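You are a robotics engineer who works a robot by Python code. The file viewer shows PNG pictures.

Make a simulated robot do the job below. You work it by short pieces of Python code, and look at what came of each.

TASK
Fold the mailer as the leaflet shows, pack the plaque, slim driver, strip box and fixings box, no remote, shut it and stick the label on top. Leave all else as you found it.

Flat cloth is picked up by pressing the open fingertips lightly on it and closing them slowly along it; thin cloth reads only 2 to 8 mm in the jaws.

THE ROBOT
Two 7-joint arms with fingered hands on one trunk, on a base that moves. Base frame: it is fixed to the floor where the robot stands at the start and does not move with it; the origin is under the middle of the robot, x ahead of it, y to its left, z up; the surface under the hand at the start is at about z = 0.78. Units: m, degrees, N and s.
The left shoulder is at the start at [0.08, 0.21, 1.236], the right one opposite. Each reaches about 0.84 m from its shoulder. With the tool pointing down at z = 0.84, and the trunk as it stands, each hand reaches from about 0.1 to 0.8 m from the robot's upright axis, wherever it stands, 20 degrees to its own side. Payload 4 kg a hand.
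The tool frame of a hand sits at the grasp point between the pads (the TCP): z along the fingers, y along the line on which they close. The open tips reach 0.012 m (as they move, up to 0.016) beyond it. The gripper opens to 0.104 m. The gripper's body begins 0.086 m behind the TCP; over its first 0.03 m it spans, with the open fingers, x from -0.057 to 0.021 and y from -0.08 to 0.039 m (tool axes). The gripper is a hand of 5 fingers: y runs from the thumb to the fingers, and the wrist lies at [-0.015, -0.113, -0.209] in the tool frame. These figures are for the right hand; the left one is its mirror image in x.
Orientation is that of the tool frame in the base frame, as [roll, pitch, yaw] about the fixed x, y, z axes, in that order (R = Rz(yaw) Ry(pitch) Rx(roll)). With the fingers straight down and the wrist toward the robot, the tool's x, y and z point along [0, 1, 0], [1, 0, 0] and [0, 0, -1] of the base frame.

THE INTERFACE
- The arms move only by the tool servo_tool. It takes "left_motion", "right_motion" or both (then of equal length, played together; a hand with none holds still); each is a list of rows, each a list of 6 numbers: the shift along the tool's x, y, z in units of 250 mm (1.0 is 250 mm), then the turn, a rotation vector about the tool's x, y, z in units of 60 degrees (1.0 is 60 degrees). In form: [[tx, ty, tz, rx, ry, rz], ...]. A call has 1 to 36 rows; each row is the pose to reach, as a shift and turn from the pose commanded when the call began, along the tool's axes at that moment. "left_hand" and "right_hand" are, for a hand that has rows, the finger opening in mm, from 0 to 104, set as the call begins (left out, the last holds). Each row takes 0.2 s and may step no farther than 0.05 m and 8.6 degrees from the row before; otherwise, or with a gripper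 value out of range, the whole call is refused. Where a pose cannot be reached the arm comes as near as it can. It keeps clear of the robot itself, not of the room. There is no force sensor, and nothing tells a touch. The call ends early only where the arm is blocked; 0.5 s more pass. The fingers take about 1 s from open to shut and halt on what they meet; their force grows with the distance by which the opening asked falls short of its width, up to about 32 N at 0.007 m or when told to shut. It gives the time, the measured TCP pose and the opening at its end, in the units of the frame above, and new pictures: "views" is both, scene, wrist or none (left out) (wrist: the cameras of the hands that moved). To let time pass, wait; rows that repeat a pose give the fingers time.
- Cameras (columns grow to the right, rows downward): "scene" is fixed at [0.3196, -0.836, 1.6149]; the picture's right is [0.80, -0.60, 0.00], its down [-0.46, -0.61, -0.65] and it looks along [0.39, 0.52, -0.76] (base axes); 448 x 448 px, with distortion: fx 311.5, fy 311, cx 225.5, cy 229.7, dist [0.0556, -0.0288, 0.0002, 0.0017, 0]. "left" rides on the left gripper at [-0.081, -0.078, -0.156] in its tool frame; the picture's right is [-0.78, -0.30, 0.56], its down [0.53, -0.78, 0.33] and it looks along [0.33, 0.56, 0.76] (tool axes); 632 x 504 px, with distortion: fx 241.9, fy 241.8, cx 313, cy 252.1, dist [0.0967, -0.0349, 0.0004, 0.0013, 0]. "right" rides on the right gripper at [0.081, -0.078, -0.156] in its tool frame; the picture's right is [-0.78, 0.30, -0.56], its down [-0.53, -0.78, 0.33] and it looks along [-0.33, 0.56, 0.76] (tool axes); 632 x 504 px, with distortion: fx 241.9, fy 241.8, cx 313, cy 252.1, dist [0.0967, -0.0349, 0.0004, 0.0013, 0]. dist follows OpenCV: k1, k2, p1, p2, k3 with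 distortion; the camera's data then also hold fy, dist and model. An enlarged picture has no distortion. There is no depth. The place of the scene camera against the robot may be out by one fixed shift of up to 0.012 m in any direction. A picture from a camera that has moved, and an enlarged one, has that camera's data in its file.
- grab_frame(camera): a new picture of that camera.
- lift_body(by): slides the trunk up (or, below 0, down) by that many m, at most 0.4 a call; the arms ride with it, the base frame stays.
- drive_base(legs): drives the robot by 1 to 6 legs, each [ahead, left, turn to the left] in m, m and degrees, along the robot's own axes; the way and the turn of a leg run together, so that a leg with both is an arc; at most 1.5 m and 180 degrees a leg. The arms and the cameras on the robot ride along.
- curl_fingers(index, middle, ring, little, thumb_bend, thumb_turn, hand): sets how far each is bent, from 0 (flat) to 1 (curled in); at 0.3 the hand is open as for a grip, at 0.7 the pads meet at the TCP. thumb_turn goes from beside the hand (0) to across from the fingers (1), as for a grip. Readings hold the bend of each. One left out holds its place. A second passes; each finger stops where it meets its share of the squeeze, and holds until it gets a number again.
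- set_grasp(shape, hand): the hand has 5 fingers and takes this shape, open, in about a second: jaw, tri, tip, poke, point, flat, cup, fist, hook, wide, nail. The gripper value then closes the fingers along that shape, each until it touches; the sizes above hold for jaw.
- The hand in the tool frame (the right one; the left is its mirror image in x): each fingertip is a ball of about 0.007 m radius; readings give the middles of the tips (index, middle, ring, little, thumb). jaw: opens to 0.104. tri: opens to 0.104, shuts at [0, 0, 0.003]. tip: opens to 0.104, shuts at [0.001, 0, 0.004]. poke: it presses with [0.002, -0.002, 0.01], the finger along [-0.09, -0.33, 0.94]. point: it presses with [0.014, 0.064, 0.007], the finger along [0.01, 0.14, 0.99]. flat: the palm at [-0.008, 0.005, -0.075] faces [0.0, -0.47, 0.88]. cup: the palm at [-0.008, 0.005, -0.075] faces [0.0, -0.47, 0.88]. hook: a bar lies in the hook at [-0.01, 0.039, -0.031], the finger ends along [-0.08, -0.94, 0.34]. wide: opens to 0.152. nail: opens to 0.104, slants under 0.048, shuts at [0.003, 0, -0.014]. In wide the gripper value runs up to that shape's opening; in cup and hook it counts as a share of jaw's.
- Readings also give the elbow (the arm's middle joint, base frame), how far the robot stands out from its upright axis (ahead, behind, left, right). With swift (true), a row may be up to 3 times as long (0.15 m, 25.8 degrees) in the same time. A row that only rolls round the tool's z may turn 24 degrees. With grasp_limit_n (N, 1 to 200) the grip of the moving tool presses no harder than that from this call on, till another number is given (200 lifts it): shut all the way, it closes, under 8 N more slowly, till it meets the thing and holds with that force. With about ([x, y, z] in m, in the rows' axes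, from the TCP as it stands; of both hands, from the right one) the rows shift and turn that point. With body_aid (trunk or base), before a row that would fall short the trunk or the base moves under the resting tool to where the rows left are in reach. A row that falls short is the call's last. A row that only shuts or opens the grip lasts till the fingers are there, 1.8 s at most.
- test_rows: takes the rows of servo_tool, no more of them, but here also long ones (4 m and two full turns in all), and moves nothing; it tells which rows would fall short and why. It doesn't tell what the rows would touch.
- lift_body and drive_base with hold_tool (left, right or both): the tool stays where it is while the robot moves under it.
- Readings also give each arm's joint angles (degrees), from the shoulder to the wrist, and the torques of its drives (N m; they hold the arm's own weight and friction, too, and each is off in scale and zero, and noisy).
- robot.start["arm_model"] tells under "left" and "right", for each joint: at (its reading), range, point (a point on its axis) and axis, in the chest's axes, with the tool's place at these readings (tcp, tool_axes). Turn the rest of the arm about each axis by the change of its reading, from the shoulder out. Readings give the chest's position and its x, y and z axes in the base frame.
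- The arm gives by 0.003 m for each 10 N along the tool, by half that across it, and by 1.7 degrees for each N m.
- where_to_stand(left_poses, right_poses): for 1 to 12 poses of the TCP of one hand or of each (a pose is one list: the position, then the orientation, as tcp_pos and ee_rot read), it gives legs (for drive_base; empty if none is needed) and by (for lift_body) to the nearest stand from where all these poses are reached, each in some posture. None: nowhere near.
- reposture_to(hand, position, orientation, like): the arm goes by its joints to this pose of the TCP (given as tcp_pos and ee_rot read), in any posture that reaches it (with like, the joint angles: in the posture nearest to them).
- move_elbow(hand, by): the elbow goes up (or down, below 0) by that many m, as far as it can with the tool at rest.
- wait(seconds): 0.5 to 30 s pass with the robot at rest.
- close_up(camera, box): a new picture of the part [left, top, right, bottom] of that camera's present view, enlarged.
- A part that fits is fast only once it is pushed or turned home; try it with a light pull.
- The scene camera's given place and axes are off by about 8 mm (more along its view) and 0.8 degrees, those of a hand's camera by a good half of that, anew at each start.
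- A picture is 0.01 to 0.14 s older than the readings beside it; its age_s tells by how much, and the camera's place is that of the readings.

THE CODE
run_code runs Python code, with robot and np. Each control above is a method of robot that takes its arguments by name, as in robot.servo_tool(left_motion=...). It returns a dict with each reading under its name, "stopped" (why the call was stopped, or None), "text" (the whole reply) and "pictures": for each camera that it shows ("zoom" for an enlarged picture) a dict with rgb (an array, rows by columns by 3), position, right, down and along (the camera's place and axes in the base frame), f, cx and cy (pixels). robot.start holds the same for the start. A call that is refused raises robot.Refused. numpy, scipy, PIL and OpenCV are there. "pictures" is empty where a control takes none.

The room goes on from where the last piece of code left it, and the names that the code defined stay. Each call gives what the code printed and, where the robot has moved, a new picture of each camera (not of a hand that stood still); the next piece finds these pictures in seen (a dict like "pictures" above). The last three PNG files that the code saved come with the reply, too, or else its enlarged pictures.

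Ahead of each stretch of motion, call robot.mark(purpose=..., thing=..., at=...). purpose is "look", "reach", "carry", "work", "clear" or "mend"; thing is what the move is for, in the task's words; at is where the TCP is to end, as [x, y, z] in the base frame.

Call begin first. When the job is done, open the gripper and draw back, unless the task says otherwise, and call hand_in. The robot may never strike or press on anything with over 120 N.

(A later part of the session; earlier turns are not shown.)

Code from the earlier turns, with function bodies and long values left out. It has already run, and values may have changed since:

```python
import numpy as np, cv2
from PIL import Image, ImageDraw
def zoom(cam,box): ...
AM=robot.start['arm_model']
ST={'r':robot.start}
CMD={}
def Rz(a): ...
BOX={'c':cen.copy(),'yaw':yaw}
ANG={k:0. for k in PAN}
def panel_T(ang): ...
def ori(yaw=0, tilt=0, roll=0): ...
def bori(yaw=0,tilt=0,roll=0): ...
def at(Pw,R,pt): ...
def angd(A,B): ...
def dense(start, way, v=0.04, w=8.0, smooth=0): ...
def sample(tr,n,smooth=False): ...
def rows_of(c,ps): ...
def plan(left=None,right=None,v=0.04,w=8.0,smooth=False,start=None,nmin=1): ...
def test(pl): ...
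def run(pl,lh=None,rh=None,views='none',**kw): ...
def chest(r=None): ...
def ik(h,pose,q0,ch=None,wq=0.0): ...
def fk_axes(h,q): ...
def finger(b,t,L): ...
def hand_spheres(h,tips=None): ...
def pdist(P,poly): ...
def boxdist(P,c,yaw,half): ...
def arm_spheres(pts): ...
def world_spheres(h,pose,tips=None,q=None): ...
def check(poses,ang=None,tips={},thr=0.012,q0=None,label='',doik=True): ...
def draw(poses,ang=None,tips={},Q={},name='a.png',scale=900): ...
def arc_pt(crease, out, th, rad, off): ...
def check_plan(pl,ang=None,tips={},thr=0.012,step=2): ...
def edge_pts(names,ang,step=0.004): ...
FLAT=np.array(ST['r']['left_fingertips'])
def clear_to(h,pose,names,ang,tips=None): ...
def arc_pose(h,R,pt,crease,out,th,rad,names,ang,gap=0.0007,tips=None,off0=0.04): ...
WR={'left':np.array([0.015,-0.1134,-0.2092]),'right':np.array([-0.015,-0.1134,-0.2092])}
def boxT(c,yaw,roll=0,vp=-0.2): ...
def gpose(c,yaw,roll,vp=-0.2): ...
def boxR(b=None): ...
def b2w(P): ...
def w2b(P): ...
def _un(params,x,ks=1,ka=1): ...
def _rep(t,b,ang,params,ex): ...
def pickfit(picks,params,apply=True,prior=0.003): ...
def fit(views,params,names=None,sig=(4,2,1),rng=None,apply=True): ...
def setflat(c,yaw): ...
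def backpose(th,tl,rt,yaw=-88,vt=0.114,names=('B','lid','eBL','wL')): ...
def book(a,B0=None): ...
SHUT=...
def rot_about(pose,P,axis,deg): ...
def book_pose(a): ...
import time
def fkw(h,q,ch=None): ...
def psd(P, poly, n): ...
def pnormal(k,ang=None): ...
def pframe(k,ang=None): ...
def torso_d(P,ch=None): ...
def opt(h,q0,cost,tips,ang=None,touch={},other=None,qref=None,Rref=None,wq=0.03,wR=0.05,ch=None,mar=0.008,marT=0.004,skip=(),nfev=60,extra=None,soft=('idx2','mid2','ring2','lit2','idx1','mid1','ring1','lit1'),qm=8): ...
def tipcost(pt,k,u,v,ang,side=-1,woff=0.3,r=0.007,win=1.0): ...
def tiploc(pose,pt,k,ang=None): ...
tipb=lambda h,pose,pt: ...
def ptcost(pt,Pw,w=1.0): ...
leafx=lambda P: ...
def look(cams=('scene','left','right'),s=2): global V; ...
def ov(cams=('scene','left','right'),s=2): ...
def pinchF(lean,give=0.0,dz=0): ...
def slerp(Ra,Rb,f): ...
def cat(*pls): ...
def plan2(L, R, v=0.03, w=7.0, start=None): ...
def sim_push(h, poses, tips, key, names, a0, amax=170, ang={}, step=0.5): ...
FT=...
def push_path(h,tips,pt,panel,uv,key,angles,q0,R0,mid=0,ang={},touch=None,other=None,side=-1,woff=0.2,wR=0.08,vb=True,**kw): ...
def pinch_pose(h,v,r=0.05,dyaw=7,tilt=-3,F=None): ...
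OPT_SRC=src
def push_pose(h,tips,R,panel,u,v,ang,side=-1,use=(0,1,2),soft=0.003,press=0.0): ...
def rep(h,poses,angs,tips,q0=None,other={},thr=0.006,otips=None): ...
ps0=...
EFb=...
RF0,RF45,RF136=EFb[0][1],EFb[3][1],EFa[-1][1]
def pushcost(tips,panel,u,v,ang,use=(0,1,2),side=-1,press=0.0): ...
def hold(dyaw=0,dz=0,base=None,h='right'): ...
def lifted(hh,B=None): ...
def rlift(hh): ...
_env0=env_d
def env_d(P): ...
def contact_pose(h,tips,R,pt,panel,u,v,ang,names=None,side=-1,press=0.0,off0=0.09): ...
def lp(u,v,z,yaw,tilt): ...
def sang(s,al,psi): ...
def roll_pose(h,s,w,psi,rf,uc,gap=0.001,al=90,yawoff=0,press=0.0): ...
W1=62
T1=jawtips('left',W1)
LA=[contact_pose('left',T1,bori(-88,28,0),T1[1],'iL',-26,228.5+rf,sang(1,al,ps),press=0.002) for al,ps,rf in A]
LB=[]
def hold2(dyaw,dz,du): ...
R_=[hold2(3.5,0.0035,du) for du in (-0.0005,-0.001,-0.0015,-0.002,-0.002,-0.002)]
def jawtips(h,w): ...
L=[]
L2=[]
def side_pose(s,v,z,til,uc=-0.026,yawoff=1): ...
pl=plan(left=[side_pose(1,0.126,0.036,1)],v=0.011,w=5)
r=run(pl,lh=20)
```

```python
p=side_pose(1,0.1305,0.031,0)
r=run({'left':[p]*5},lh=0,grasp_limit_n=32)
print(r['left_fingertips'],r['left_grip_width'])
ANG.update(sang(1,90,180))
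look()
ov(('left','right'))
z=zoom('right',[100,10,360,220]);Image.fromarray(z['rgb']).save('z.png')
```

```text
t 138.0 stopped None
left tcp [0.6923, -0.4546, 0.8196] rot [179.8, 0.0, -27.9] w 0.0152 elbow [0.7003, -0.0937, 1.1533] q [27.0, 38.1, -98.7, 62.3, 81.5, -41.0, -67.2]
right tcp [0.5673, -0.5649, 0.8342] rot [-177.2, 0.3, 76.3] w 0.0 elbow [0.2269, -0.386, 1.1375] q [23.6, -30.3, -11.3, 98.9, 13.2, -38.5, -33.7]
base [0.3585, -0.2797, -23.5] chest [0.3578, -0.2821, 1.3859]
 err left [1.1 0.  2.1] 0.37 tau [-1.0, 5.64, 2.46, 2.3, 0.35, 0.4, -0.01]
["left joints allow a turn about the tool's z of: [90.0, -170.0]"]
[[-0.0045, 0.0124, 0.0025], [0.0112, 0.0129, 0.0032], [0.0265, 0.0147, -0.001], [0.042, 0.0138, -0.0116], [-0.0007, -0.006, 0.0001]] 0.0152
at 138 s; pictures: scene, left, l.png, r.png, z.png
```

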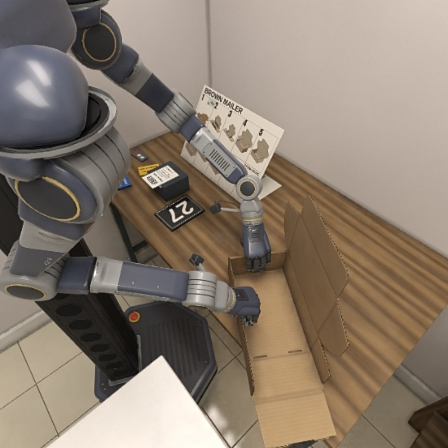

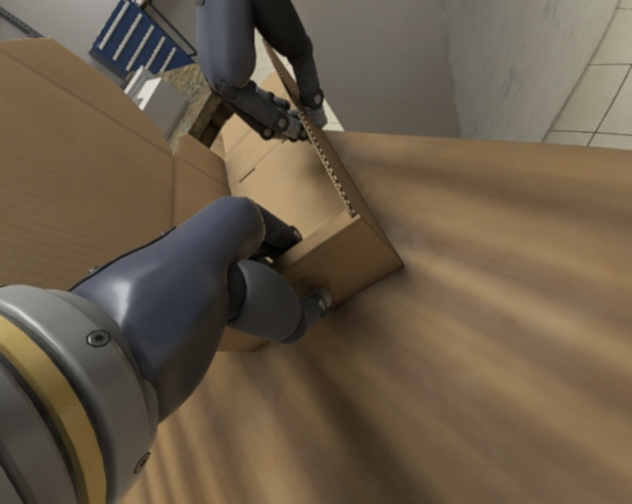

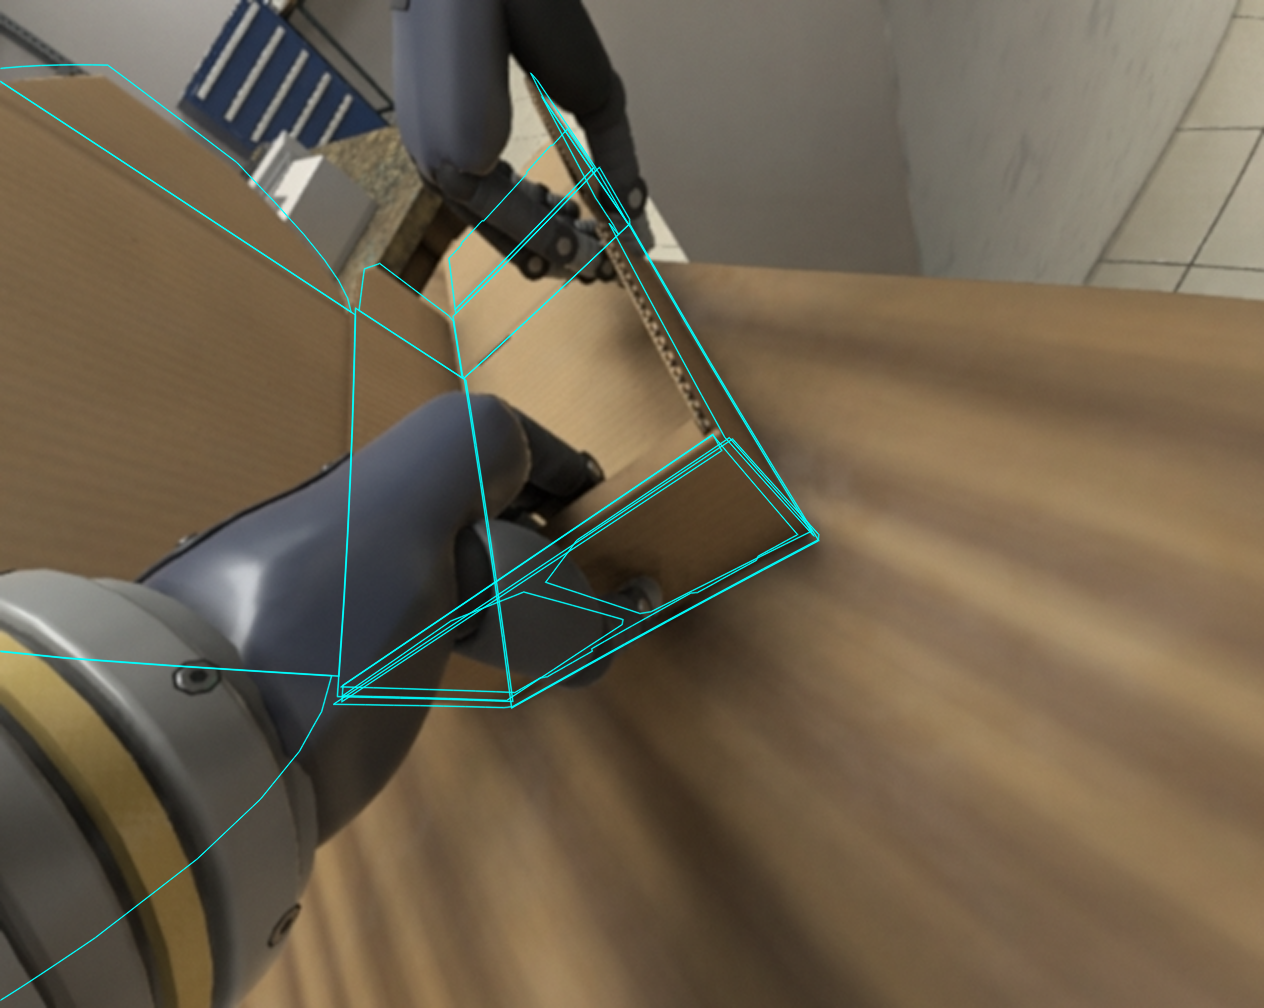

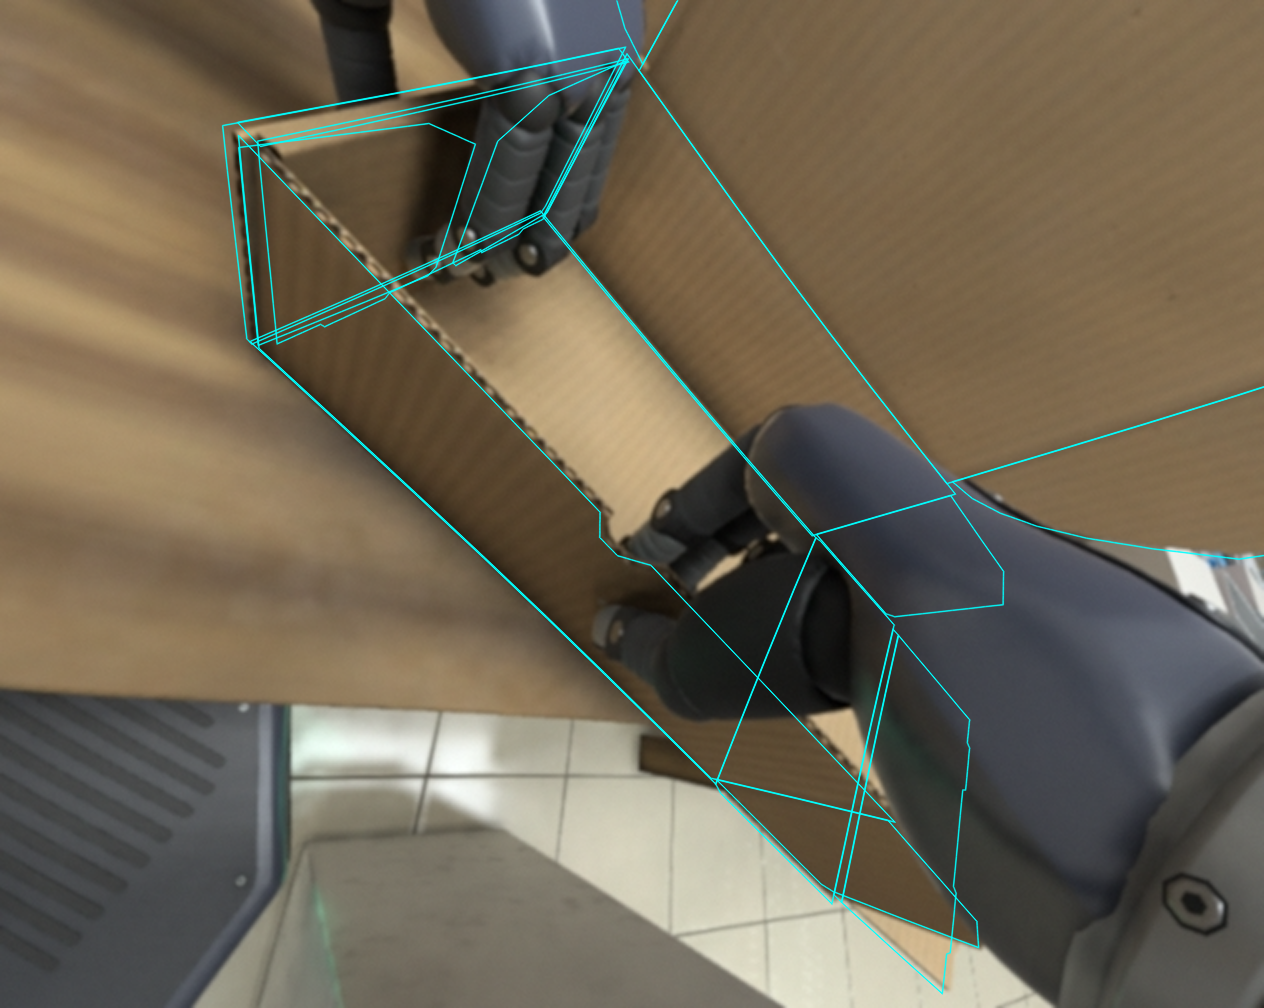

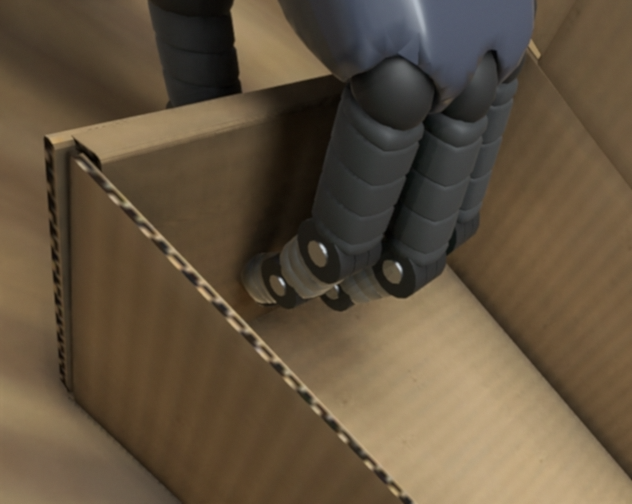

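```python
print(ST['r']['stands out'],ST['r']['trunk travel left (down, up)'])
NOW=dict(BOX);NOW['c']=BOX['c'].copy()
Mv=np.diag([1,-1,1.]);Mx=np.diag([-1,1,1.])
def tobox(pose): return (w2b(pose[0]),boxR().T@pose[1])
def frombox(pb): return (b2w(pb[0]),boxR()@pb[1])
def mir(pb): return (Mv@pb[0],Mv@pb[1]@Mx)
# key poses of the left-side work, in box coordinates
setflat([0.636,-0.571],-15.5);RB0=boxR().T@ps0[1]
setflat([0.629,-0.580],-22.5);RFb=[boxR().T@R for R in (EFb[1][1],RF45,RF136)]
setflat([0,0],0);ANG0=dict(ANG);ANG.update(sang(1,0,0));ANG.update(eBL=0,eFL=0)
KEY={}
KEY['eB0']=tobox(push_pose('left',FT,RB0,'eBL',116,192,{'eBL':0}))
KEY['eB70']=tobox(push_pose('left',FT,slerp(RB0,bori(-61,2,0),0.47),'eBL',118,188,{'eBL':70}))
KEY['eB130']=tobox(push_pose('left',FT,bori(-59,2,0),'eBL',120,187,{'eBL':130},press=0.008))
KEY['eF0']=tobox(push_pose('left',FT,RFb[0],'eFL',-138,196,{'eFL':0},use=(1,2),press=-0.012))
KEY['eF45']=tobox(push_pose('left',FT,RFb[1],'eFL',-134,194,{'eFL':45}))
KEY['eF128']=tobox(push_pose('left',FT,RFb[2],'eFL',-140,186,{'eFL':128},use=(0,1)))
KEY['und']=tobox(lp(-0.043,0.335,0.0085,-70,0));KEY['up45']=tobox(lp(-0.033,0.243,0.096,-80,10));KEY['up82']=tobox(lp(-0.03,0.16,0.147,-85,26))
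KEY['roll90']=tobox(roll_pose('left',1,62,90,55,-22)[0]);KEY['pinch']=tobox(side_pose(1,0.1305,0.031,0))
ANG.update(ANG0)
AMR=np.array(AM['right']['range']);print(AMR.tolist())
def chp(x,y,th,z): return (np.array([x,y-0.003,z]),Rz(th))
def evalcfg(cx,cy,ps,x,y,th,z,vb=False):
    setflat([cx,cy],ps);ch=chp(x,y,th,z);q=np.array([-20,-45,90,40,-100,-55,130.])*0+SEEDR;worst=0;cab=1;o=[]
    for k,pb in KEY.items():
        pose=frombox(mir(pb));q,e,pts=ik('right',pose,q,ch)
        m=np.minimum(q-AMR[:,0],AMR[:,1]-q).min();S=np.vstack([arm_spheres(pts),world_spheres('right',pose,FT*[-1,1,1])[0][::5]]);c=(_env0(S[:,:3])['cab']-S[:,3]).min()
        o.append('%s e%.0f m%.0f c%.0f'%(k,e*1000,m,c*1000))
        if vb: print(k,q.round(),pts[3].round(2),round(e,3))
    return o
print(ST['r']['right_joint angles'],ST['r']['left_joint angles'],AM['right']['at'],AM['left']['at'])
```

```text
[0.452, 0.27, 0.386, 0.294] [-0.76, 0.08]
[[-107.0, 107.0], [-66.0, 124.0], [-147.0, 147.0], [2.0, 147.0], [-164.0, 164.0], [-115.0, 115.0], [-172.0, 172.0]]
[23.6, -30.3, -11.3, 98.9, 13.2, -38.5, -33.7] [27.0, 38.1, -98.7, 62.3, 81.5, -41.0, -67.2] [-10.37, 22.1, -16.63, 104.67, -10.13, -92.48, 24.18] [18.13, 19.15, 2.71, 130.0, 12.62, -113.49, -12.2]
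at 138 s; pictures: none, as the robot has not moved
```

```python
SEEDR=np.array([-14,52,90,24,-106,-61,149.])
for cfg in [(0.63,-0.39,-15,0.3585,-0.28,-23.5,1.385),(0.63,-0.39,-15,0.3585,-0.28,-23.5,1.32),(0.64,-0.39,-15,0.36,-0.28,-8,1.385),(0.64,-0.39,-15,0.36,-0.28,-8,1.33),(0.67,-0.39,-25,0.3585,-0.28,-23.5,1.385),(0.67,-0.39,-25,0.3585,-0.28,-23.5,1.34),(0.69,-0.40,-30,0.3585,-0.28,-23.5,1.385),(0.69,-0.40,-30,0.3585,-0.28,-23.5,1.35),(0.67,-0.39,-22,0.36,-0.28,-12,1.35)]:
    print(cfg,' | '.join(evalcfg(*cfg)))
evalcfg(0.67,-0.39,-25,0.3585,-0.28,-23.5,1.36,True)
BOX.update(NOW)
```

```text
(0.63, -0.39, -15, 0.3585, -0.28, -23.5, 1.385) eB0 e3 m0 c274 | eB70 e0 m1 c135 | eB130 e102 m0 c81 | eF0 e121 m0 c45 | eF45 e91 m0 c69 | eF128 e197 m0 c99 | und e68 m0 c-63 | up45 e21 m0 c-14 | up82 e16 m0 c19 | roll90 e22 m0 c87 | pinch e57 m0 c109
(0.63, -0.39, -15, 0.3585, -0.28, -23.5, 1.32) eB0 e0 m9 c259 | eB70 e0 m3 c135 | eB130 e83 m0 c81 | eF0 e79 m0 c45 | eF45 e61 m0 c69 | eF128 e166 m0 c99 | und e39 m0 c-63 | up45 e2 m0 c-14 | up82 e0 m1 c19 | roll90 e2 m0 c87 | pinch e37 m0 c109
(0.64, -0.39, -15, 0.36, -0.28, -8, 1.385) eB0 e0 m14 c320 | eB70 e0 m9 c145 | eB130 e60 m0 c90 | eF0 e65 m0 c53 | eF45 e31 m0 c76 | eF128 e138 m0 c108 | und e50 m0 c-53 | up45 e0 m2 c-5 | up82 e0 m3 c29 | roll90 e0 m0 c97 | pinch e17 m0 c119
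(0.64, -0.39, -15, 0.36, -0.28, -8, 1.33) eB0 e0 m20 c295 | eB70 e0 m12 c145 | eB130 e43 m0 c90 | eF0 e26 m0 c53 | eF45 e0 m0 c76 | eF128 e109 m0 c108 | und e22 m0 c-53 | up45 e0 m6 c-5 | up82 e0 m7 c29 | roll90 e0 m0 c97 | pinch e0 m0 c119
(0.67, -0.39, -25, 0.3585, -0.28, -23.5, 1.385) eB0 e5 m0 c280 | eB70 e0 m1 c117 | eB130 e151 m0 c98 | eF0 e198 m0 c62 | eF45 e150 m0 c90 | eF128 e257 m0 c124 | und e33 m0 c-72 | up45 e0 m0 c-20 | up82 e2 m0 c7 | roll90 e51 m0 c93 | pinch e105 m0 c128
(0.67, -0.39, -25, 0.3585, -0.28, -23.5, 1.34) eB0 e0 m4 c267 | eB70 e0 m0 c117 | eB130 e141 m0 c95 | eF0 e168 m0 c62 | eF45 e126 m0 c90 | eF128 e233 m0 c124 | und e14 m0 c-72 | up45 e0 m1 c-20 | up82 e0 m0 c7 | roll90 e37 m0 c93 | pinch e92 m0 c128
(0.69, -0.4, -30, 0.3585, -0.28, -23.5, 1.385) eB0 e9 m0 c264 | eB70 e0 m1 c110 | eB130 e171 m0 c102 | eF0 e230 m0 c71 | eF45 e177 m0 c101 | eF128 e283 m0 c133 | und e21 m0 c-72 | up45 e0 m0 c-20 | up82 e0 m0 c3 | roll90 e66 m0 c98 | pinch e125 m0 c137
(0.69, -0.4, -30, 0.3585, -0.28, -23.5, 1.35) eB0 e0 m2 c264 | eB70 e0 m0 c110 | eB130 e165 m0 c99 | eF0 e207 m0 c71 | eF45 e158 m0 c101 | eF128 e264 m0 c133 | und e6 m0 c-72 | up45 e0 m0 c-20 | up82 e0 m0 c3 | roll90 e56 m0 c98 | pinch e115 m0 c137
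(0.67, -0.39, -22, 0.36, -0.28, -12, 1.35) eB0 e0 m12 c299 | eB70 e0 m7 c134 | eB130 e101 m0 c104 | eF0 e116 m0 c68 | eF45 e73 m0 c90 | eF128 e178 m0 c125 | und e16 m0 c-69 | up45 e0 m5 c-17 | up82 e0 m2 c21 | roll90 e0 m0 c102 | pinch e52 m0 c132
eB0 [ -7.  61. 115.  32. -77. -78. 170.] [ 0.61 -0.56  1.22] 0.0
eB70 [-11.  61. 132.  65. -62. -78. 172.] [ 0.61 -0.55  1.22] 0.0
eB130 [-17.  67. 147.  90. -38. -70. 172.] [ 0.63 -0.53  1.26] 0.146
eF0 [-12.  82. 147. 120. -42. -44. 172.] [ 0.64 -0.56  1.34] 0.182
eF45 [-12.  82. 147. 111. -51. -47. 172.] [ 0.64 -0.55  1.34] 0.137
eF128 [ -8.  85. 147. 105. -62. -45. 172.] [ 0.64 -0.58  1.35] 0.244
und [ 42.  63. 144.  60. -90. -68. 172.] [ 0.47 -0.75  1.24] 0.022
up45 [ 26.  71. 146.  76. -90. -79. 170.] [ 0.54 -0.72  1.28] 0.0
up82 [ 14.  66. 147.  75. -85. -94. 171.] [ 0.57 -0.67  1.25] 0.0
roll90 [-19.  65. 147.  82. -60. -97. 172.] [ 0.62 -0.52  1.25] 0.043
pinch [-30.  72. 147.  89. -54. -67. 172.] [ 0.63 -0.46  1.28] 0.098
at 138 s; pictures: none, as the robot has not moved
```

```python
SEEDS={'right':[[20,-30,-15,99,10,-38,-30],[-10,22,-16,104,-10,-92,24],[-60,25,95,70,-90,-55,90],[-30,0,40,90,-40,-50,40]]}
SEEDS['left']=[list(np.array(s)*[-1,1,-1,1,-1,1,-1]) for s in SEEDS['right']]
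def qmarg(q):
    lo=AMR[:,0].copy();lo[3]=12
    return np.minimum(q-lo,AMR[:,1]-q).min()
def bestik(h,pose,ch,seeds=None):
    best=None
    for s in (seeds or SEEDS[h]):
        q,e,pts=ik(h,pose,s,ch);A=arm_spheres(pts)
        c=(_env0(A[:,:3])['cab']-A[:,3]).min();t=(torso_d(A[5:,:3],ch)-A[5:,3]).min()
        sc=min(qmarg(q),c*500,t*700+10,30)-e*3000
        if best is None or sc>best[0]: best=(sc,q,e,pts,c,t)
        if sc>=22: break
    return best
def evalcfg(cx,cy,ps,x,y,th,z,vb=False):
    setflat([cx,cy],ps);ch=chp(x,y,th,z);o=[];q=None
    for k,pb in KEY.items():
        pose=frombox(mir(pb));b=bestik('right',pose,ch,([list(q)] if q is not None else [])+SEEDS['right']);q=b[1]
        S=world_spheres('right',pose,FT*[-1,1,1])[0][::4];c=min((_env0(S[:,:3])['cab']-S[:,3]).min(),(torso_d(S[:,:3],ch)-S[:,3]).min())
        o.append('%s %.0f'%(k,min(b[0],c*500)))
        if vb: print(k,q.round(),b[3][3].round(2),round(b[2],3),round(b[4],3),round(b[5],3),round(c,3))
    b=bestik('left',pinch_pose('left',0.03),ch);o.append('L %.0f'%b[0])
    if vb: print('L',b[1].round(),b[3][3].round(2))
    return o
t0=time.time()
for cfg in [(0.69,-0.36,-70,0.14,-0.27,-8,1.385),(0.69,-0.36,-70,0.14,-0.27,-8,1.32),(0.69,-0.36,-60,0.18,-0.28,-8,1.385),(0.69,-0.36,-60,0.18,-0.28,-18,1.36),(0.72,-0.36,-55,0.2,-0.28,-10,1.385),(0.72,-0.37,-75,0.18,-0.28,-15,1.385),(0.72,-0.37,-75,0.18,-0.28,-15,1.33),(0.72,-0.38,-86,0.16,-0.28,-15,1.35)]:
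    print(cfg,' | '.join(evalcfg(*cfg)))
print(time.time()-t0);BOX.update(NOW)
```

```text
(0.69, -0.36, -70, 0.14, -0.27, -8, 1.385) eB0 10 | eB70 2 | eB130 26 | eF0 -7 | eF45 5 | eF128 14 | und -14 | up45 10 | up82 30 | roll90 30 | pinch 14 | L 24
(0.69, -0.36, -70, 0.14, -0.27, -8, 1.32) eB0 7 | eB70 2 | eB130 7 | eF0 -13 | eF45 -2 | eF128 3 | und -14 | up45 -1 | up82 13 | roll90 13 | pinch 12 | L 30
(0.69, -0.36, -60, 0.18, -0.28, -8, 1.385) eB0 18 | eB70 1 | eB130 27 | eF0 -11 | eF45 10 | eF128 23 | und 12 | up45 10 | up82 6 | roll90 24 | pinch 25 | L 29
(0.69, -0.36, -60, 0.18, -0.28, -18, 1.36) eB0 11 | eB70 -4 | eB130 17 | eF0 -11 | eF45 0 | eF128 9 | und 12 | up45 10 | up82 7 | roll90 22 | pinch 15 | L 30
(0.72, -0.36, -55, 0.2, -0.28, -10, 1.385) eB0 29 | eB70 2 | eB130 24 | eF0 1 | eF45 23 | eF128 24 | und -12 | up45 -5 | up82 -11 | roll90 19 | pinch 15 | L 30
(0.72, -0.37, -75, 0.18, -0.28, -15, 1.385) eB0 10 | eB70 14 | eB130 17 | eF0 -7 | eF45 -5 | eF128 8 | und -23 | up45 5 | up82 29 | roll90 24 | pinch 25 | L 30
(0.72, -0.37, -75, 0.18, -0.28, -15, 1.33) eB0 1 | eB70 12 | eB130 7 | eF0 -17 | eF45 -15 | eF128 -1 | und -23 | up45 -7 | up82 6 | roll90 4 | pinch 9 | L 30
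(0.72, -0.38, -86, 0.16, -0.28, -15, 1.35) eB0 3 | eB70 11 | eB130 9 | eF0 -7 | eF45 -6 | eF128 2 | und -50 | up45 -12 | up82 7 | roll90 10 | pinch 10 | L 18
4.113548517227173
at 138 s; pictures: none, as the robot has not moved
```

```python
_chest0=chest;CHO=[None]
def chest(r=None): return CHO[0] if (CHO[0] is not None and r is None) else _chest0(r)
FR=FLAT*[-1,1,1];MIDR=FR[1]
exec(OPT_SRC.replace("pen.append(np.linalg.norm(np.minimum(torso_d(P[-9:],ch)-rad[-9:]-0.02,0),4))","pen.append(np.linalg.norm(np.minimum(torso_d(P,ch)[np.r_[0:len(P)-15,len(P)-10:len(P)]]-rad[np.r_[0:len(P)-15,len(P)-10:len(P)]]-0.02,0),4))"))
def path_opt(h,tips,items,q0,R0=None,mid=0,other=None,wR=0.08,vb=True,wq=0.04,**kw):
    # items: (ang, cost, touch)
    n=len(items);out=[None]*n;qs=[None]*n;cs=[0]*n
    for i in list(range(mid,n))+list(range(mid-1,-1,-1)):
        j=None if i==mid else (i-1 if i>mid else i+1)
        q,Rp=(q0,R0) if j is None else (qs[j],out[j][1]);a,c,t=items[i]
        qs[i],out[i],cs[i]=opt(h,q,c,tips,a,touch=t,other=other,Rref=Rp,wR=wR,wq=wq,**kw)
    if vb:
        for i in range(n):
            print(list(items[i][0].values()),round(cs[i],1),'wr',w2b(out[i][0]+out[i][1]@WR[h]).round(2),'dR',round(angd(out[i][1],out[max(i-1,0)][1])),end=' ')
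            check({h:out[i]},items[i][0],{h:tips},0.004,{h:qs[i]},'')
    return out,qs
CFG=(0.70,-0.36,-62,0.15,-0.28,-8,1.40)
setflat(CFG[:2],CFG[2]);CHO[0]=chp(*CFG[3:]);ANG.update(eBL=90,eFL=90,F=89,B=89.5,lid=1)
hl=pinch_pose('left',0.025,dyaw=6);b=bestik('left',hl,CHO[0]);print(b[1].round());OL=world_spheres('left',hl,SHUT*[-1,1,1],b[1])[0];qhl=b[1]
def seedq(k): 
    pose=frombox(mir(KEY[k]));return bestik('right',pose,CHO[0])[1],pose[1]
PH=[0,25,50,75,100,128]
q,R=seedq('eB130')
it=[({'eBR':a},pushcost(FR,'eBR',120,-188,{'eBR':a}),{'eBR':-1}) for a in PH]
EBr,EBrq=path_opt('right',FR,it,q,R,mid=5,other=OL,qm=15,marT=0.003)
for p,a in zip(EBr,PH): print(a,[tiploc(p,FR[i],'eBR',{'eBR':a}).round().tolist() for i in range(5)])
ANG['eBR']=90
q,R=seedq('eF128')
it=[({'eFR':a},pushcost(FR,'eFR',-138,-187,{'eFR':a}),{'eFR':-1}) for a in PH]
EFr,EFrq=path_opt('right',FR,it,q,R,mid=5,other=OL,qm=15,marT=0.003,skip=('eBR',))
for p,a in zip(EFr,PH): print(a,[tiploc(p,FR[i],'eFR',{'eFR':a}).round().tolist() for i in range(5)])
ANG['eFR']=90
AL=[0,14,25,45,65,82];q,R=seedq('up82')
it=[({'oR':a},tipcost(MIDR,'iR',-35,-133.5-(165 if a<5 else 150),{'oR':a},woff=0.1),{'iR':-1}) for a in AL]
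SR,SRq=path_opt('right',FR,it,q,R,mid=5,other=OL,qm=15,marT=0.003)
for p,a in zip(SR,AL): print(a,[tiploc(p,FR[i],'iR',{'oR':a}).round().tolist() for i in range(5)])
draw({'left':hl,'right':SR[0]},{'oR':0},{'left':SHUT*[-1,1,1],'right':FR},{'left':qhl,'right':SRq[0]},'p0.png',scale=500)
draw({'left':hl,'right':EBr[0]},{'eBR':0,'eFR':0},{'left':SHUT*[-1,1,1],'right':FR},{'left':qhl,'right':EBrq[0]},'p1.png',scale=500)
draw({'left':hl,'right':EFr[0]},{'eFR':0},{'left':SHUT*[-1,1,1],'right':FR},{'left':qhl,'right':EFrq[0]},'p2.png',scale=500)
ANG.update(eBR=0,eFR=0);BOX.update(NOW);CHO[0]=None
```

```text
[-26.  32.  49.  44.  11. -61. -84.]
[0] 262.7 wr [-0.03 -0.31  0.26] dR 0  r q[-70, -16, 40, 84, -35, -56, -21] el[0.14, -0.58, 1.12]; r.idx1-eBR -3
[25] 13.1 wr [-0.04 -0.4   0.18] dR 70  r q[-21, -21, 8, 75, -51, -12, 49] el[0.08, -0.53, 1.13]; r.idx1-eBR -0
[50] 0.0 wr [-0.05 -0.36  0.22] dR 13  r q[-50, -21, 20, 81, -25, -30, 47] el[0.1, -0.58, 1.13]; r.idx2-eBR 1
[75] 0.0 wr [-0.06 -0.35  0.22] dR 1  r q[-51, -18, 19, 80, -25, -31, 48] el[0.11, -0.57, 1.12]; r.idx2-eBR 1
[100] 0.0 wr [-0.07 -0.32  0.22] dR 1  r q[-52, -15, 18, 78, -26, -33, 48] el[0.13, -0.56, 1.11]; r.mid2-eBR 1
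[128] 0.0 wr [-0.08 -0.3   0.22] dR 1  r q[-52, -9, 20, 74, -26, -33, 46] el[0.15, -0.54, 1.11]; r.mid2-eBR 1
0 [[125.0, -203.0, -21.0], [132.0, -184.0, -33.0], [155.0, -179.0, -42.0], [188.0, -188.0, -48.0], [138.0, -241.0, 18.0]]
25 [[120.0, -190.0, -12.0], [125.0, -179.0, -33.0], [132.0, -189.0, -54.0], [140.0, -217.0, -74.0], [134.0, -230.0, 23.0]]
50 [[120.0, -188.0, -8.0], [120.0, -170.0, -25.0], [125.0, -172.0, -49.0], [134.0, -190.0, -77.0], [145.0, -234.0, 9.0]]
75 [[120.0, -190.0, -8.0], [120.0, -167.0, -16.0], [125.0, -158.0, -38.0], [134.0, -161.0, -71.0], [145.0, -239.0, -13.0]]
100 [[120.0, -207.0, -12.0], [120.0, -183.0, -8.0], [125.0, -165.0, -24.0], [133.0, -153.0, -56.0], [146.0, -248.0, -38.0]]
128 [[120.0, -210.0, -23.0], [119.0, -191.0, -8.0], [124.0, -168.0, -14.0], [132.0, -142.0, -37.0], [146.0, -235.0, -66.0]]
[0] 4.7 wr [-0.1  -0.35  0.28] dR 0  r q[-64, -25, 18, 96, 15, -43, 34] el[0.11, -0.62, 1.14]; r.ring1-eFR -0
[25] 0.1 wr [-0.07 -0.33  0.29] dR 8  r q[-54, -20, 19, 96, 20, -54, 29] el[0.11, -0.58, 1.12]; r.ring1-eFR 1
[50] 0.0 wr [-0.06 -0.33  0.29] dR 5  r q[-49, -19, 18, 95, 14, -54, 30] el[0.1, -0.57, 1.12]; r.mid2-eFR 1
[75] 0.1 wr [-0.05 -0.32  0.29] dR 2  r q[-48, -16, 20, 92, 13, -54, 28] el[0.12, -0.56, 1.12]; r.mid2-eFR 1
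[100] 0.0 wr [-0.04 -0.3   0.28] dR 2  r q[-48, -12, 23, 87, 12, -53, 25] el[0.13, -0.55, 1.11]; r.idx2-eFR 1
[128] 0.1 wr [-0.05 -0.27  0.28] dR 1  r q[-48, -7, 23, 83, 11, -52, 25] el[0.15, -0.53, 1.1]; r.idx2-eFR 1; r.ring1-eBR -1
0 [[-153.0, -174.0, -50.0], [-140.0, -172.0, -29.0], [-138.0, -188.0, -11.0], [-145.0, -219.0, 4.0], [-198.0, -194.0, -74.0]]
25 [[-153.0, -156.0, -34.0], [-139.0, -165.0, -16.0], [-138.0, -189.0, -8.0], [-146.0, -222.0, -11.0], [-201.0, -158.0, -60.0]]
50 [[-150.0, -165.0, -20.0], [-138.0, -183.0, -8.0], [-138.0, -207.0, -13.0], [-147.0, -235.0, -31.0], [-196.0, -151.0, -47.0]]
75 [[-146.0, -171.0, -12.0], [-135.0, -192.0, -8.0], [-135.0, -212.0, -23.0], [-144.0, -228.0, -52.0], [-192.0, -146.0, -30.0]]
100 [[-139.0, -185.0, -8.0], [-128.0, -205.0, -15.0], [-128.0, -217.0, -37.0], [-138.0, -218.0, -70.0], [-184.0, -153.0, -14.0]]
128 [[-138.0, -187.0, -8.0], [-127.0, -202.0, -24.0], [-127.0, -202.0, -48.0], [-136.0, -187.0, -79.0], [-183.0, -156.0, 1.0]]
[0] 1.2 wr [-0.1  -0.53  0.13] dR 0  r q[-9, -35, 4, 65, -42, 19, 37] el[0.01, -0.5, 1.16]; r.mid1-iR 1
[14] 1.2 wr [-0.1  -0.53  0.16] dR 5  r q[-11, -38, 4, 74, -45, 16, 38] el[-0.0, -0.51, 1.18]; r.mid1-iR 3
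[25] 0.2 wr [-0.09 -0.52  0.2 ] dR 3  r q[-17, -42, 4, 84, -45, 9, 41] el[-0.02, -0.54, 1.19]; r.mid1-iR 1
[45] 0.2 wr [-0.08 -0.5   0.23] dR 5  r q[-24, -43, 5, 91, -45, 7, 44] el[-0.01, -0.56, 1.2]; r.mid2-iR 1
[65] 0.2 wr [-0.07 -0.47  0.23] dR 7  r q[-28, -39, 7, 91, -45, 9, 46] el[0.0, -0.57, 1.18]; r.mid2-iR 1
[82] 0.0 wr [-0.06 -0.44  0.22] dR 5  r q[-34, -33, 10, 88, -45, 10, 47] el[0.03, -0.58, 1.16]; r.mid2-iR 1
0 [[-59.0, -303.0, -21.0], [-35.0, -299.0, -22.0], [-16.0, -315.0, -20.0], [-4.0, -347.0, -16.0], [-99.0, -333.0, 2.0]]
14 [[-58.0, -289.0, -23.0], [-35.0, -284.0, -21.0], [-16.0, -299.0, -22.0], [-2.0, -331.0, -26.0], [-99.0, -325.0, -12.0]]
25 [[-58.0, -289.0, -16.0], [-35.0, -284.0, -12.0], [-15.0, -298.0, -15.0], [-1.0, -328.0, -24.0], [-98.0, -327.0, -13.0]]
45 [[-58.0, -287.0, -14.0], [-35.0, -284.0, -8.0], [-15.0, -295.0, -16.0], [1.0, -318.0, -36.0], [-96.0, -324.0, -29.0]]
65 [[-58.0, -284.0, -16.0], [-35.0, -284.0, -8.0], [-14.0, -290.0, -19.0], [4.0, -302.0, -46.0], [-94.0, -311.0, -48.0]]
82 [[-57.0, -281.0, -17.0], [-35.0, -284.0, -8.0], [-13.0, -286.0, -19.0], [6.0, -287.0, -48.0], [-92.0, -295.0, -58.0]]
at 138 s; pictures: p0.png, p1.png, p2.png
```

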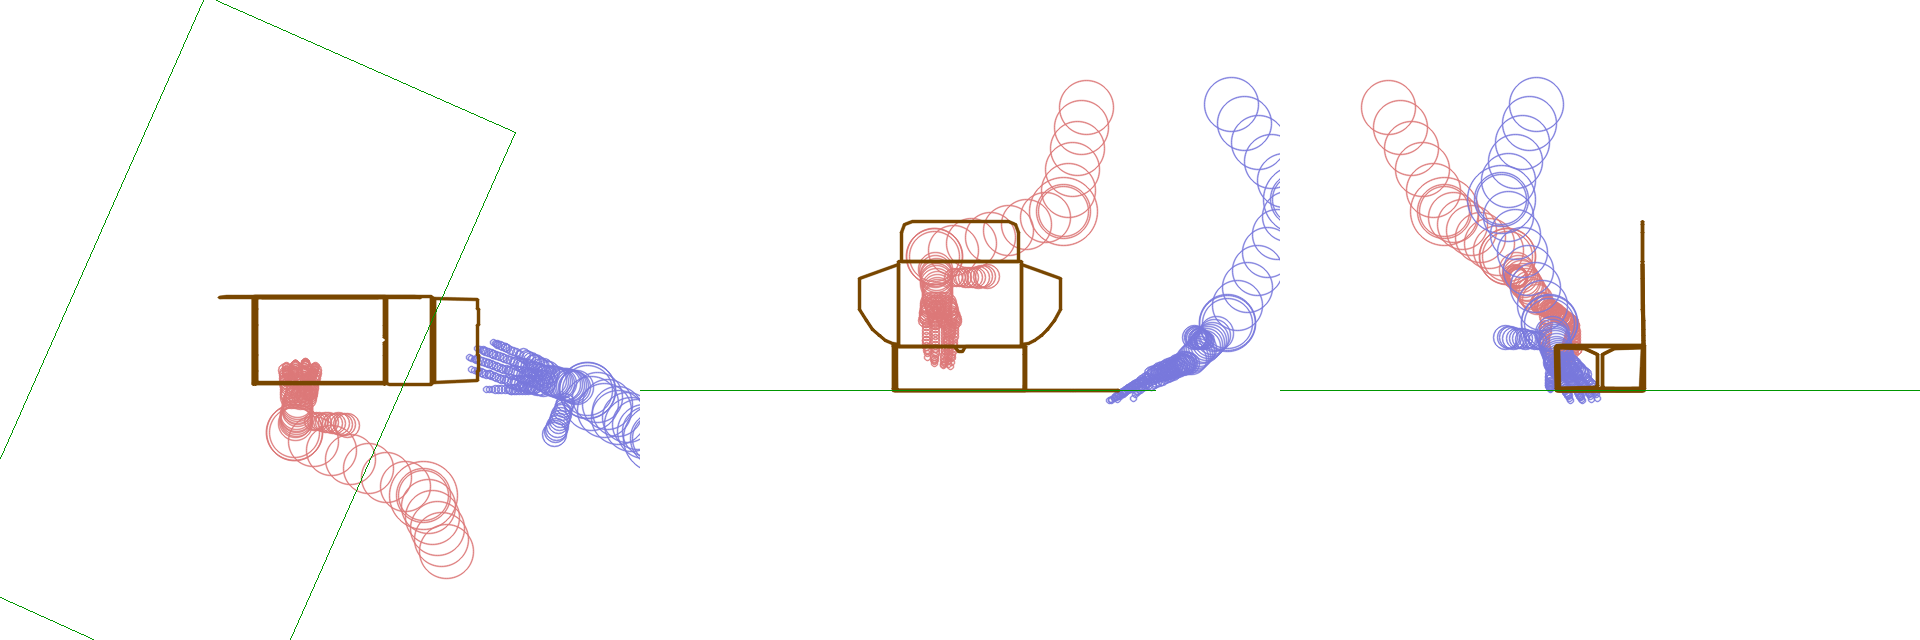

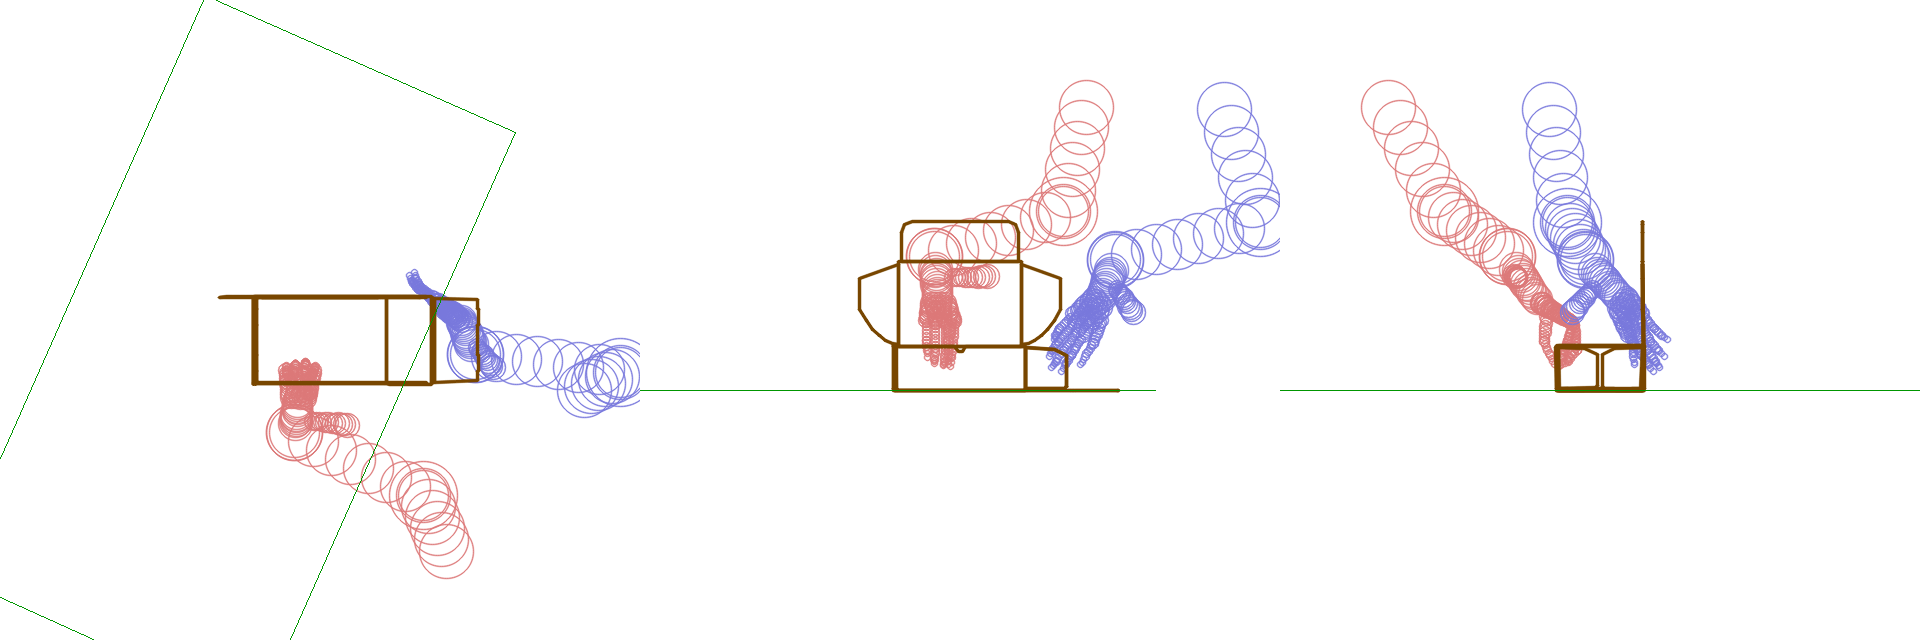

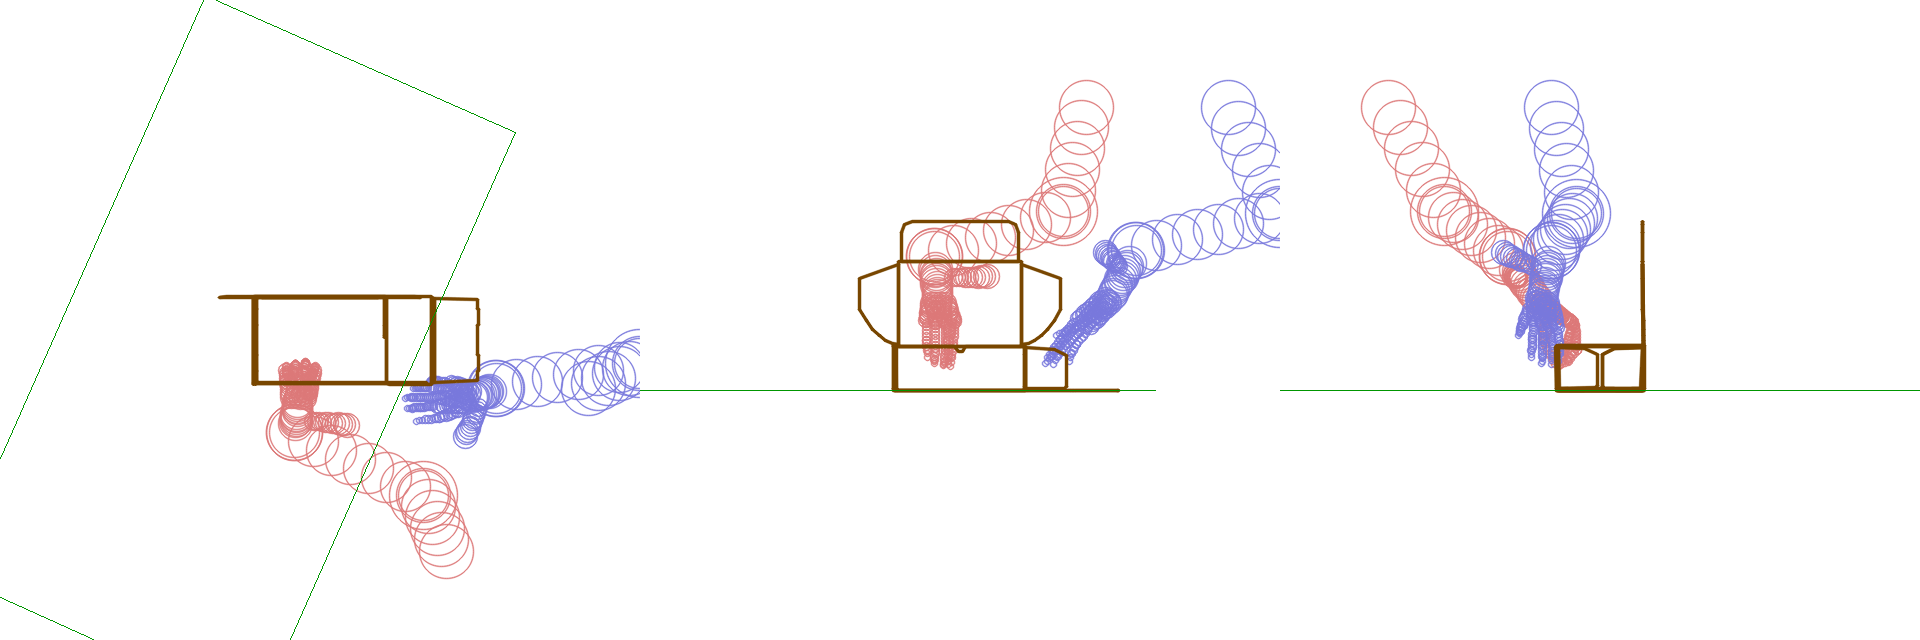

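```python
def r2w(p,z,st=None):
    x,y,t=st or ST['r']['robot x, y, heading'];return np.array([x,y,0])+Rz(t)@np.array([p[0],p[1],z])
pl_,Rl=CMD['left'];pr_,Rr=CMD['right']
Lw=[(pl_+[0,0,0.001],Rl),(pl_+boxR()@[0,-0.004,0.004],Rl),(pl_+boxR()@[-0.005,-0.004,0.09],Rl)]
Rw=[(pr_+[0,0,0.002],Rr),(pr_+[0,0,0.008],Rr),(pr_+[0,0,0.065],Rr),(r2w((0.285,-0.175),0.94),ori(-23.5+15,0,0))]
a=plan(left=Lw[2:],right=Rw[2:],v=0.028,w=7,start={'left':Lw[1],'right':Rw[1]})
pl={'left':[Lw[0],Lw[0],Lw[1]]+a['left'],'right':[Rw[0],Rw[0],Rw[1]]+a['right']}
check_plan(pl,None,{'left':jawtips('left',45),'right':jawtips('right',45)},0.006,1);t=test(pl)
robot.mark(purpose='clear',thing='mailer left wall and front wall',at=pl['left'][-1][0].round(3).tolist())
r=run(pl,lh=45,rh=45)
look()
fit([(V[c],c) for c in V],['x','y','yaw','B','F','oL','lid'],rng={'yaw':2,'F':5,'B':4})
ov(('left',))
Image.fromarray(np.hstack([zoom('right',[60,60,340,280])['rgb'],zoom('scene',[210,230,310,310])['rgb'][:504] if 0 else zoom('left',[260,200,460,360])['rgb']])).save('z.png')
Image.fromarray(zoom('scene',[210,225,310,325])['rgb']).save('z2.png')
```

```text
0 l q[27, 38, -99, 62, 82, -41, -68] el[0.7, -0.09, 1.15]; r q[24, -30, -12, 98, 13, -39, -34] el[0.23, -0.39, 1.14]; LR mid0-idx0 71
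1 l q[27, 38, -99, 62, 82, -41, -68] el[0.7, -0.09, 1.15]; r q[24, -30, -12, 98, 13, -39, -34] el[0.23, -0.39, 1.14]; LR mid0-idx0 71
2 l q[26, 38, -98, 62, 81, -41, -66] el[0.7, -0.1, 1.15]; r q[24, -30, -12, 100, 13, -40, -33] el[0.23, -0.38, 1.14]; LR mid0-idx0 68
3 l q[28, 40, -100, 67, 79, -42, -62] el[0.71, -0.09, 1.16]; r q[24, -32, -12, 105, 11, -44, -32] el[0.22, -0.38, 1.14]; LR mid0-idx1 69
4 l q[30, 42, -101, 72, 77, -44, -57] el[0.71, -0.08, 1.17]; r q[25, -33, -13, 111, 10, -48, -30] el[0.22, -0.38, 1.14]; LR mid0-idx1 69
5 l q[32, 44, -101, 76, 76, -46, -53] el[0.72, -0.07, 1.17]; r q[23, -35, -11, 116, 13, -51, -33] el[0.21, -0.37, 1.15]; LR mid0-idx1 72
6 l q[33, 46, -101, 81, 75, -47, -50] el[0.73, -0.07, 1.18]; r q[20, -38, -8, 121, 17, -52, -37] el[0.2, -0.37, 1.16]; LR mid0-idx1 76
every row is in reach
left fingertips at the last pose, as now bent (base frame): [[0.675, -0.463, 0.904], [0.689, -0.472, 0.904], [0.703, -0.481, 0.908], [0.716, -0.487, 0.919], [0.687, -0.45, 0.907]]
right fingertips at the last pose, as now bent (base frame): [[0.556, -0.549, 0.936], [0.55, -0.565, 0.936], [0.545, -0.58, 0.94], [0.546, -0.596, 0.952], [0.542, -0.553, 0.937]]
t 140.8 stopped None
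left tcp [0.6841, -0.4559, 0.9069] rot [179.9, 0.1, -27.8] w 0.045 elbow [0.7249, -0.0677, 1.1748] q [33.4, 45.4, -101.6, 81.5, 73.8, -47.7, -48.9]
right tcp [0.5498, -0.5536, 0.9396] rot [179.8, -0.1, 81.6] w 0.0443 elbow [0.1978, -0.3664, 1.1625] q [19.9, -39.1, -7.4, 122.1, 17.3, -51.8, -37.8]
base [0.3585, -0.2797, -23.5] chest [0.3574, -0.2844, 1.385]
 err left [-0.8 -0.2 -0.6] 0.26 tau [-0.3, 6.44, 3.34, 3.76, 0.86, 0.39, -0.08]
 err right [-0.3  0.2 -0.4] 0.24 tau [0.19, -2.13, -1.65, 5.04, 0.37, 0.92, 0.02]
["left joints allow a turn about the tool's z of: [140.0, -200.0]", "right joints allow a turn about the tool's z of: [0.0, -90.0]"]
fit [ 0.6505 -0.5847  0.7825] {'yaw': -28.02, 'roll': 0.0, 'pitch': 0.0} {'B': 88.0, 'F': 87.6, 'oL': 89.2, 'lid': 1.2} 2198.3
at 141 s; pictures: scene, right, left, l.png, z.png, z2.png
```

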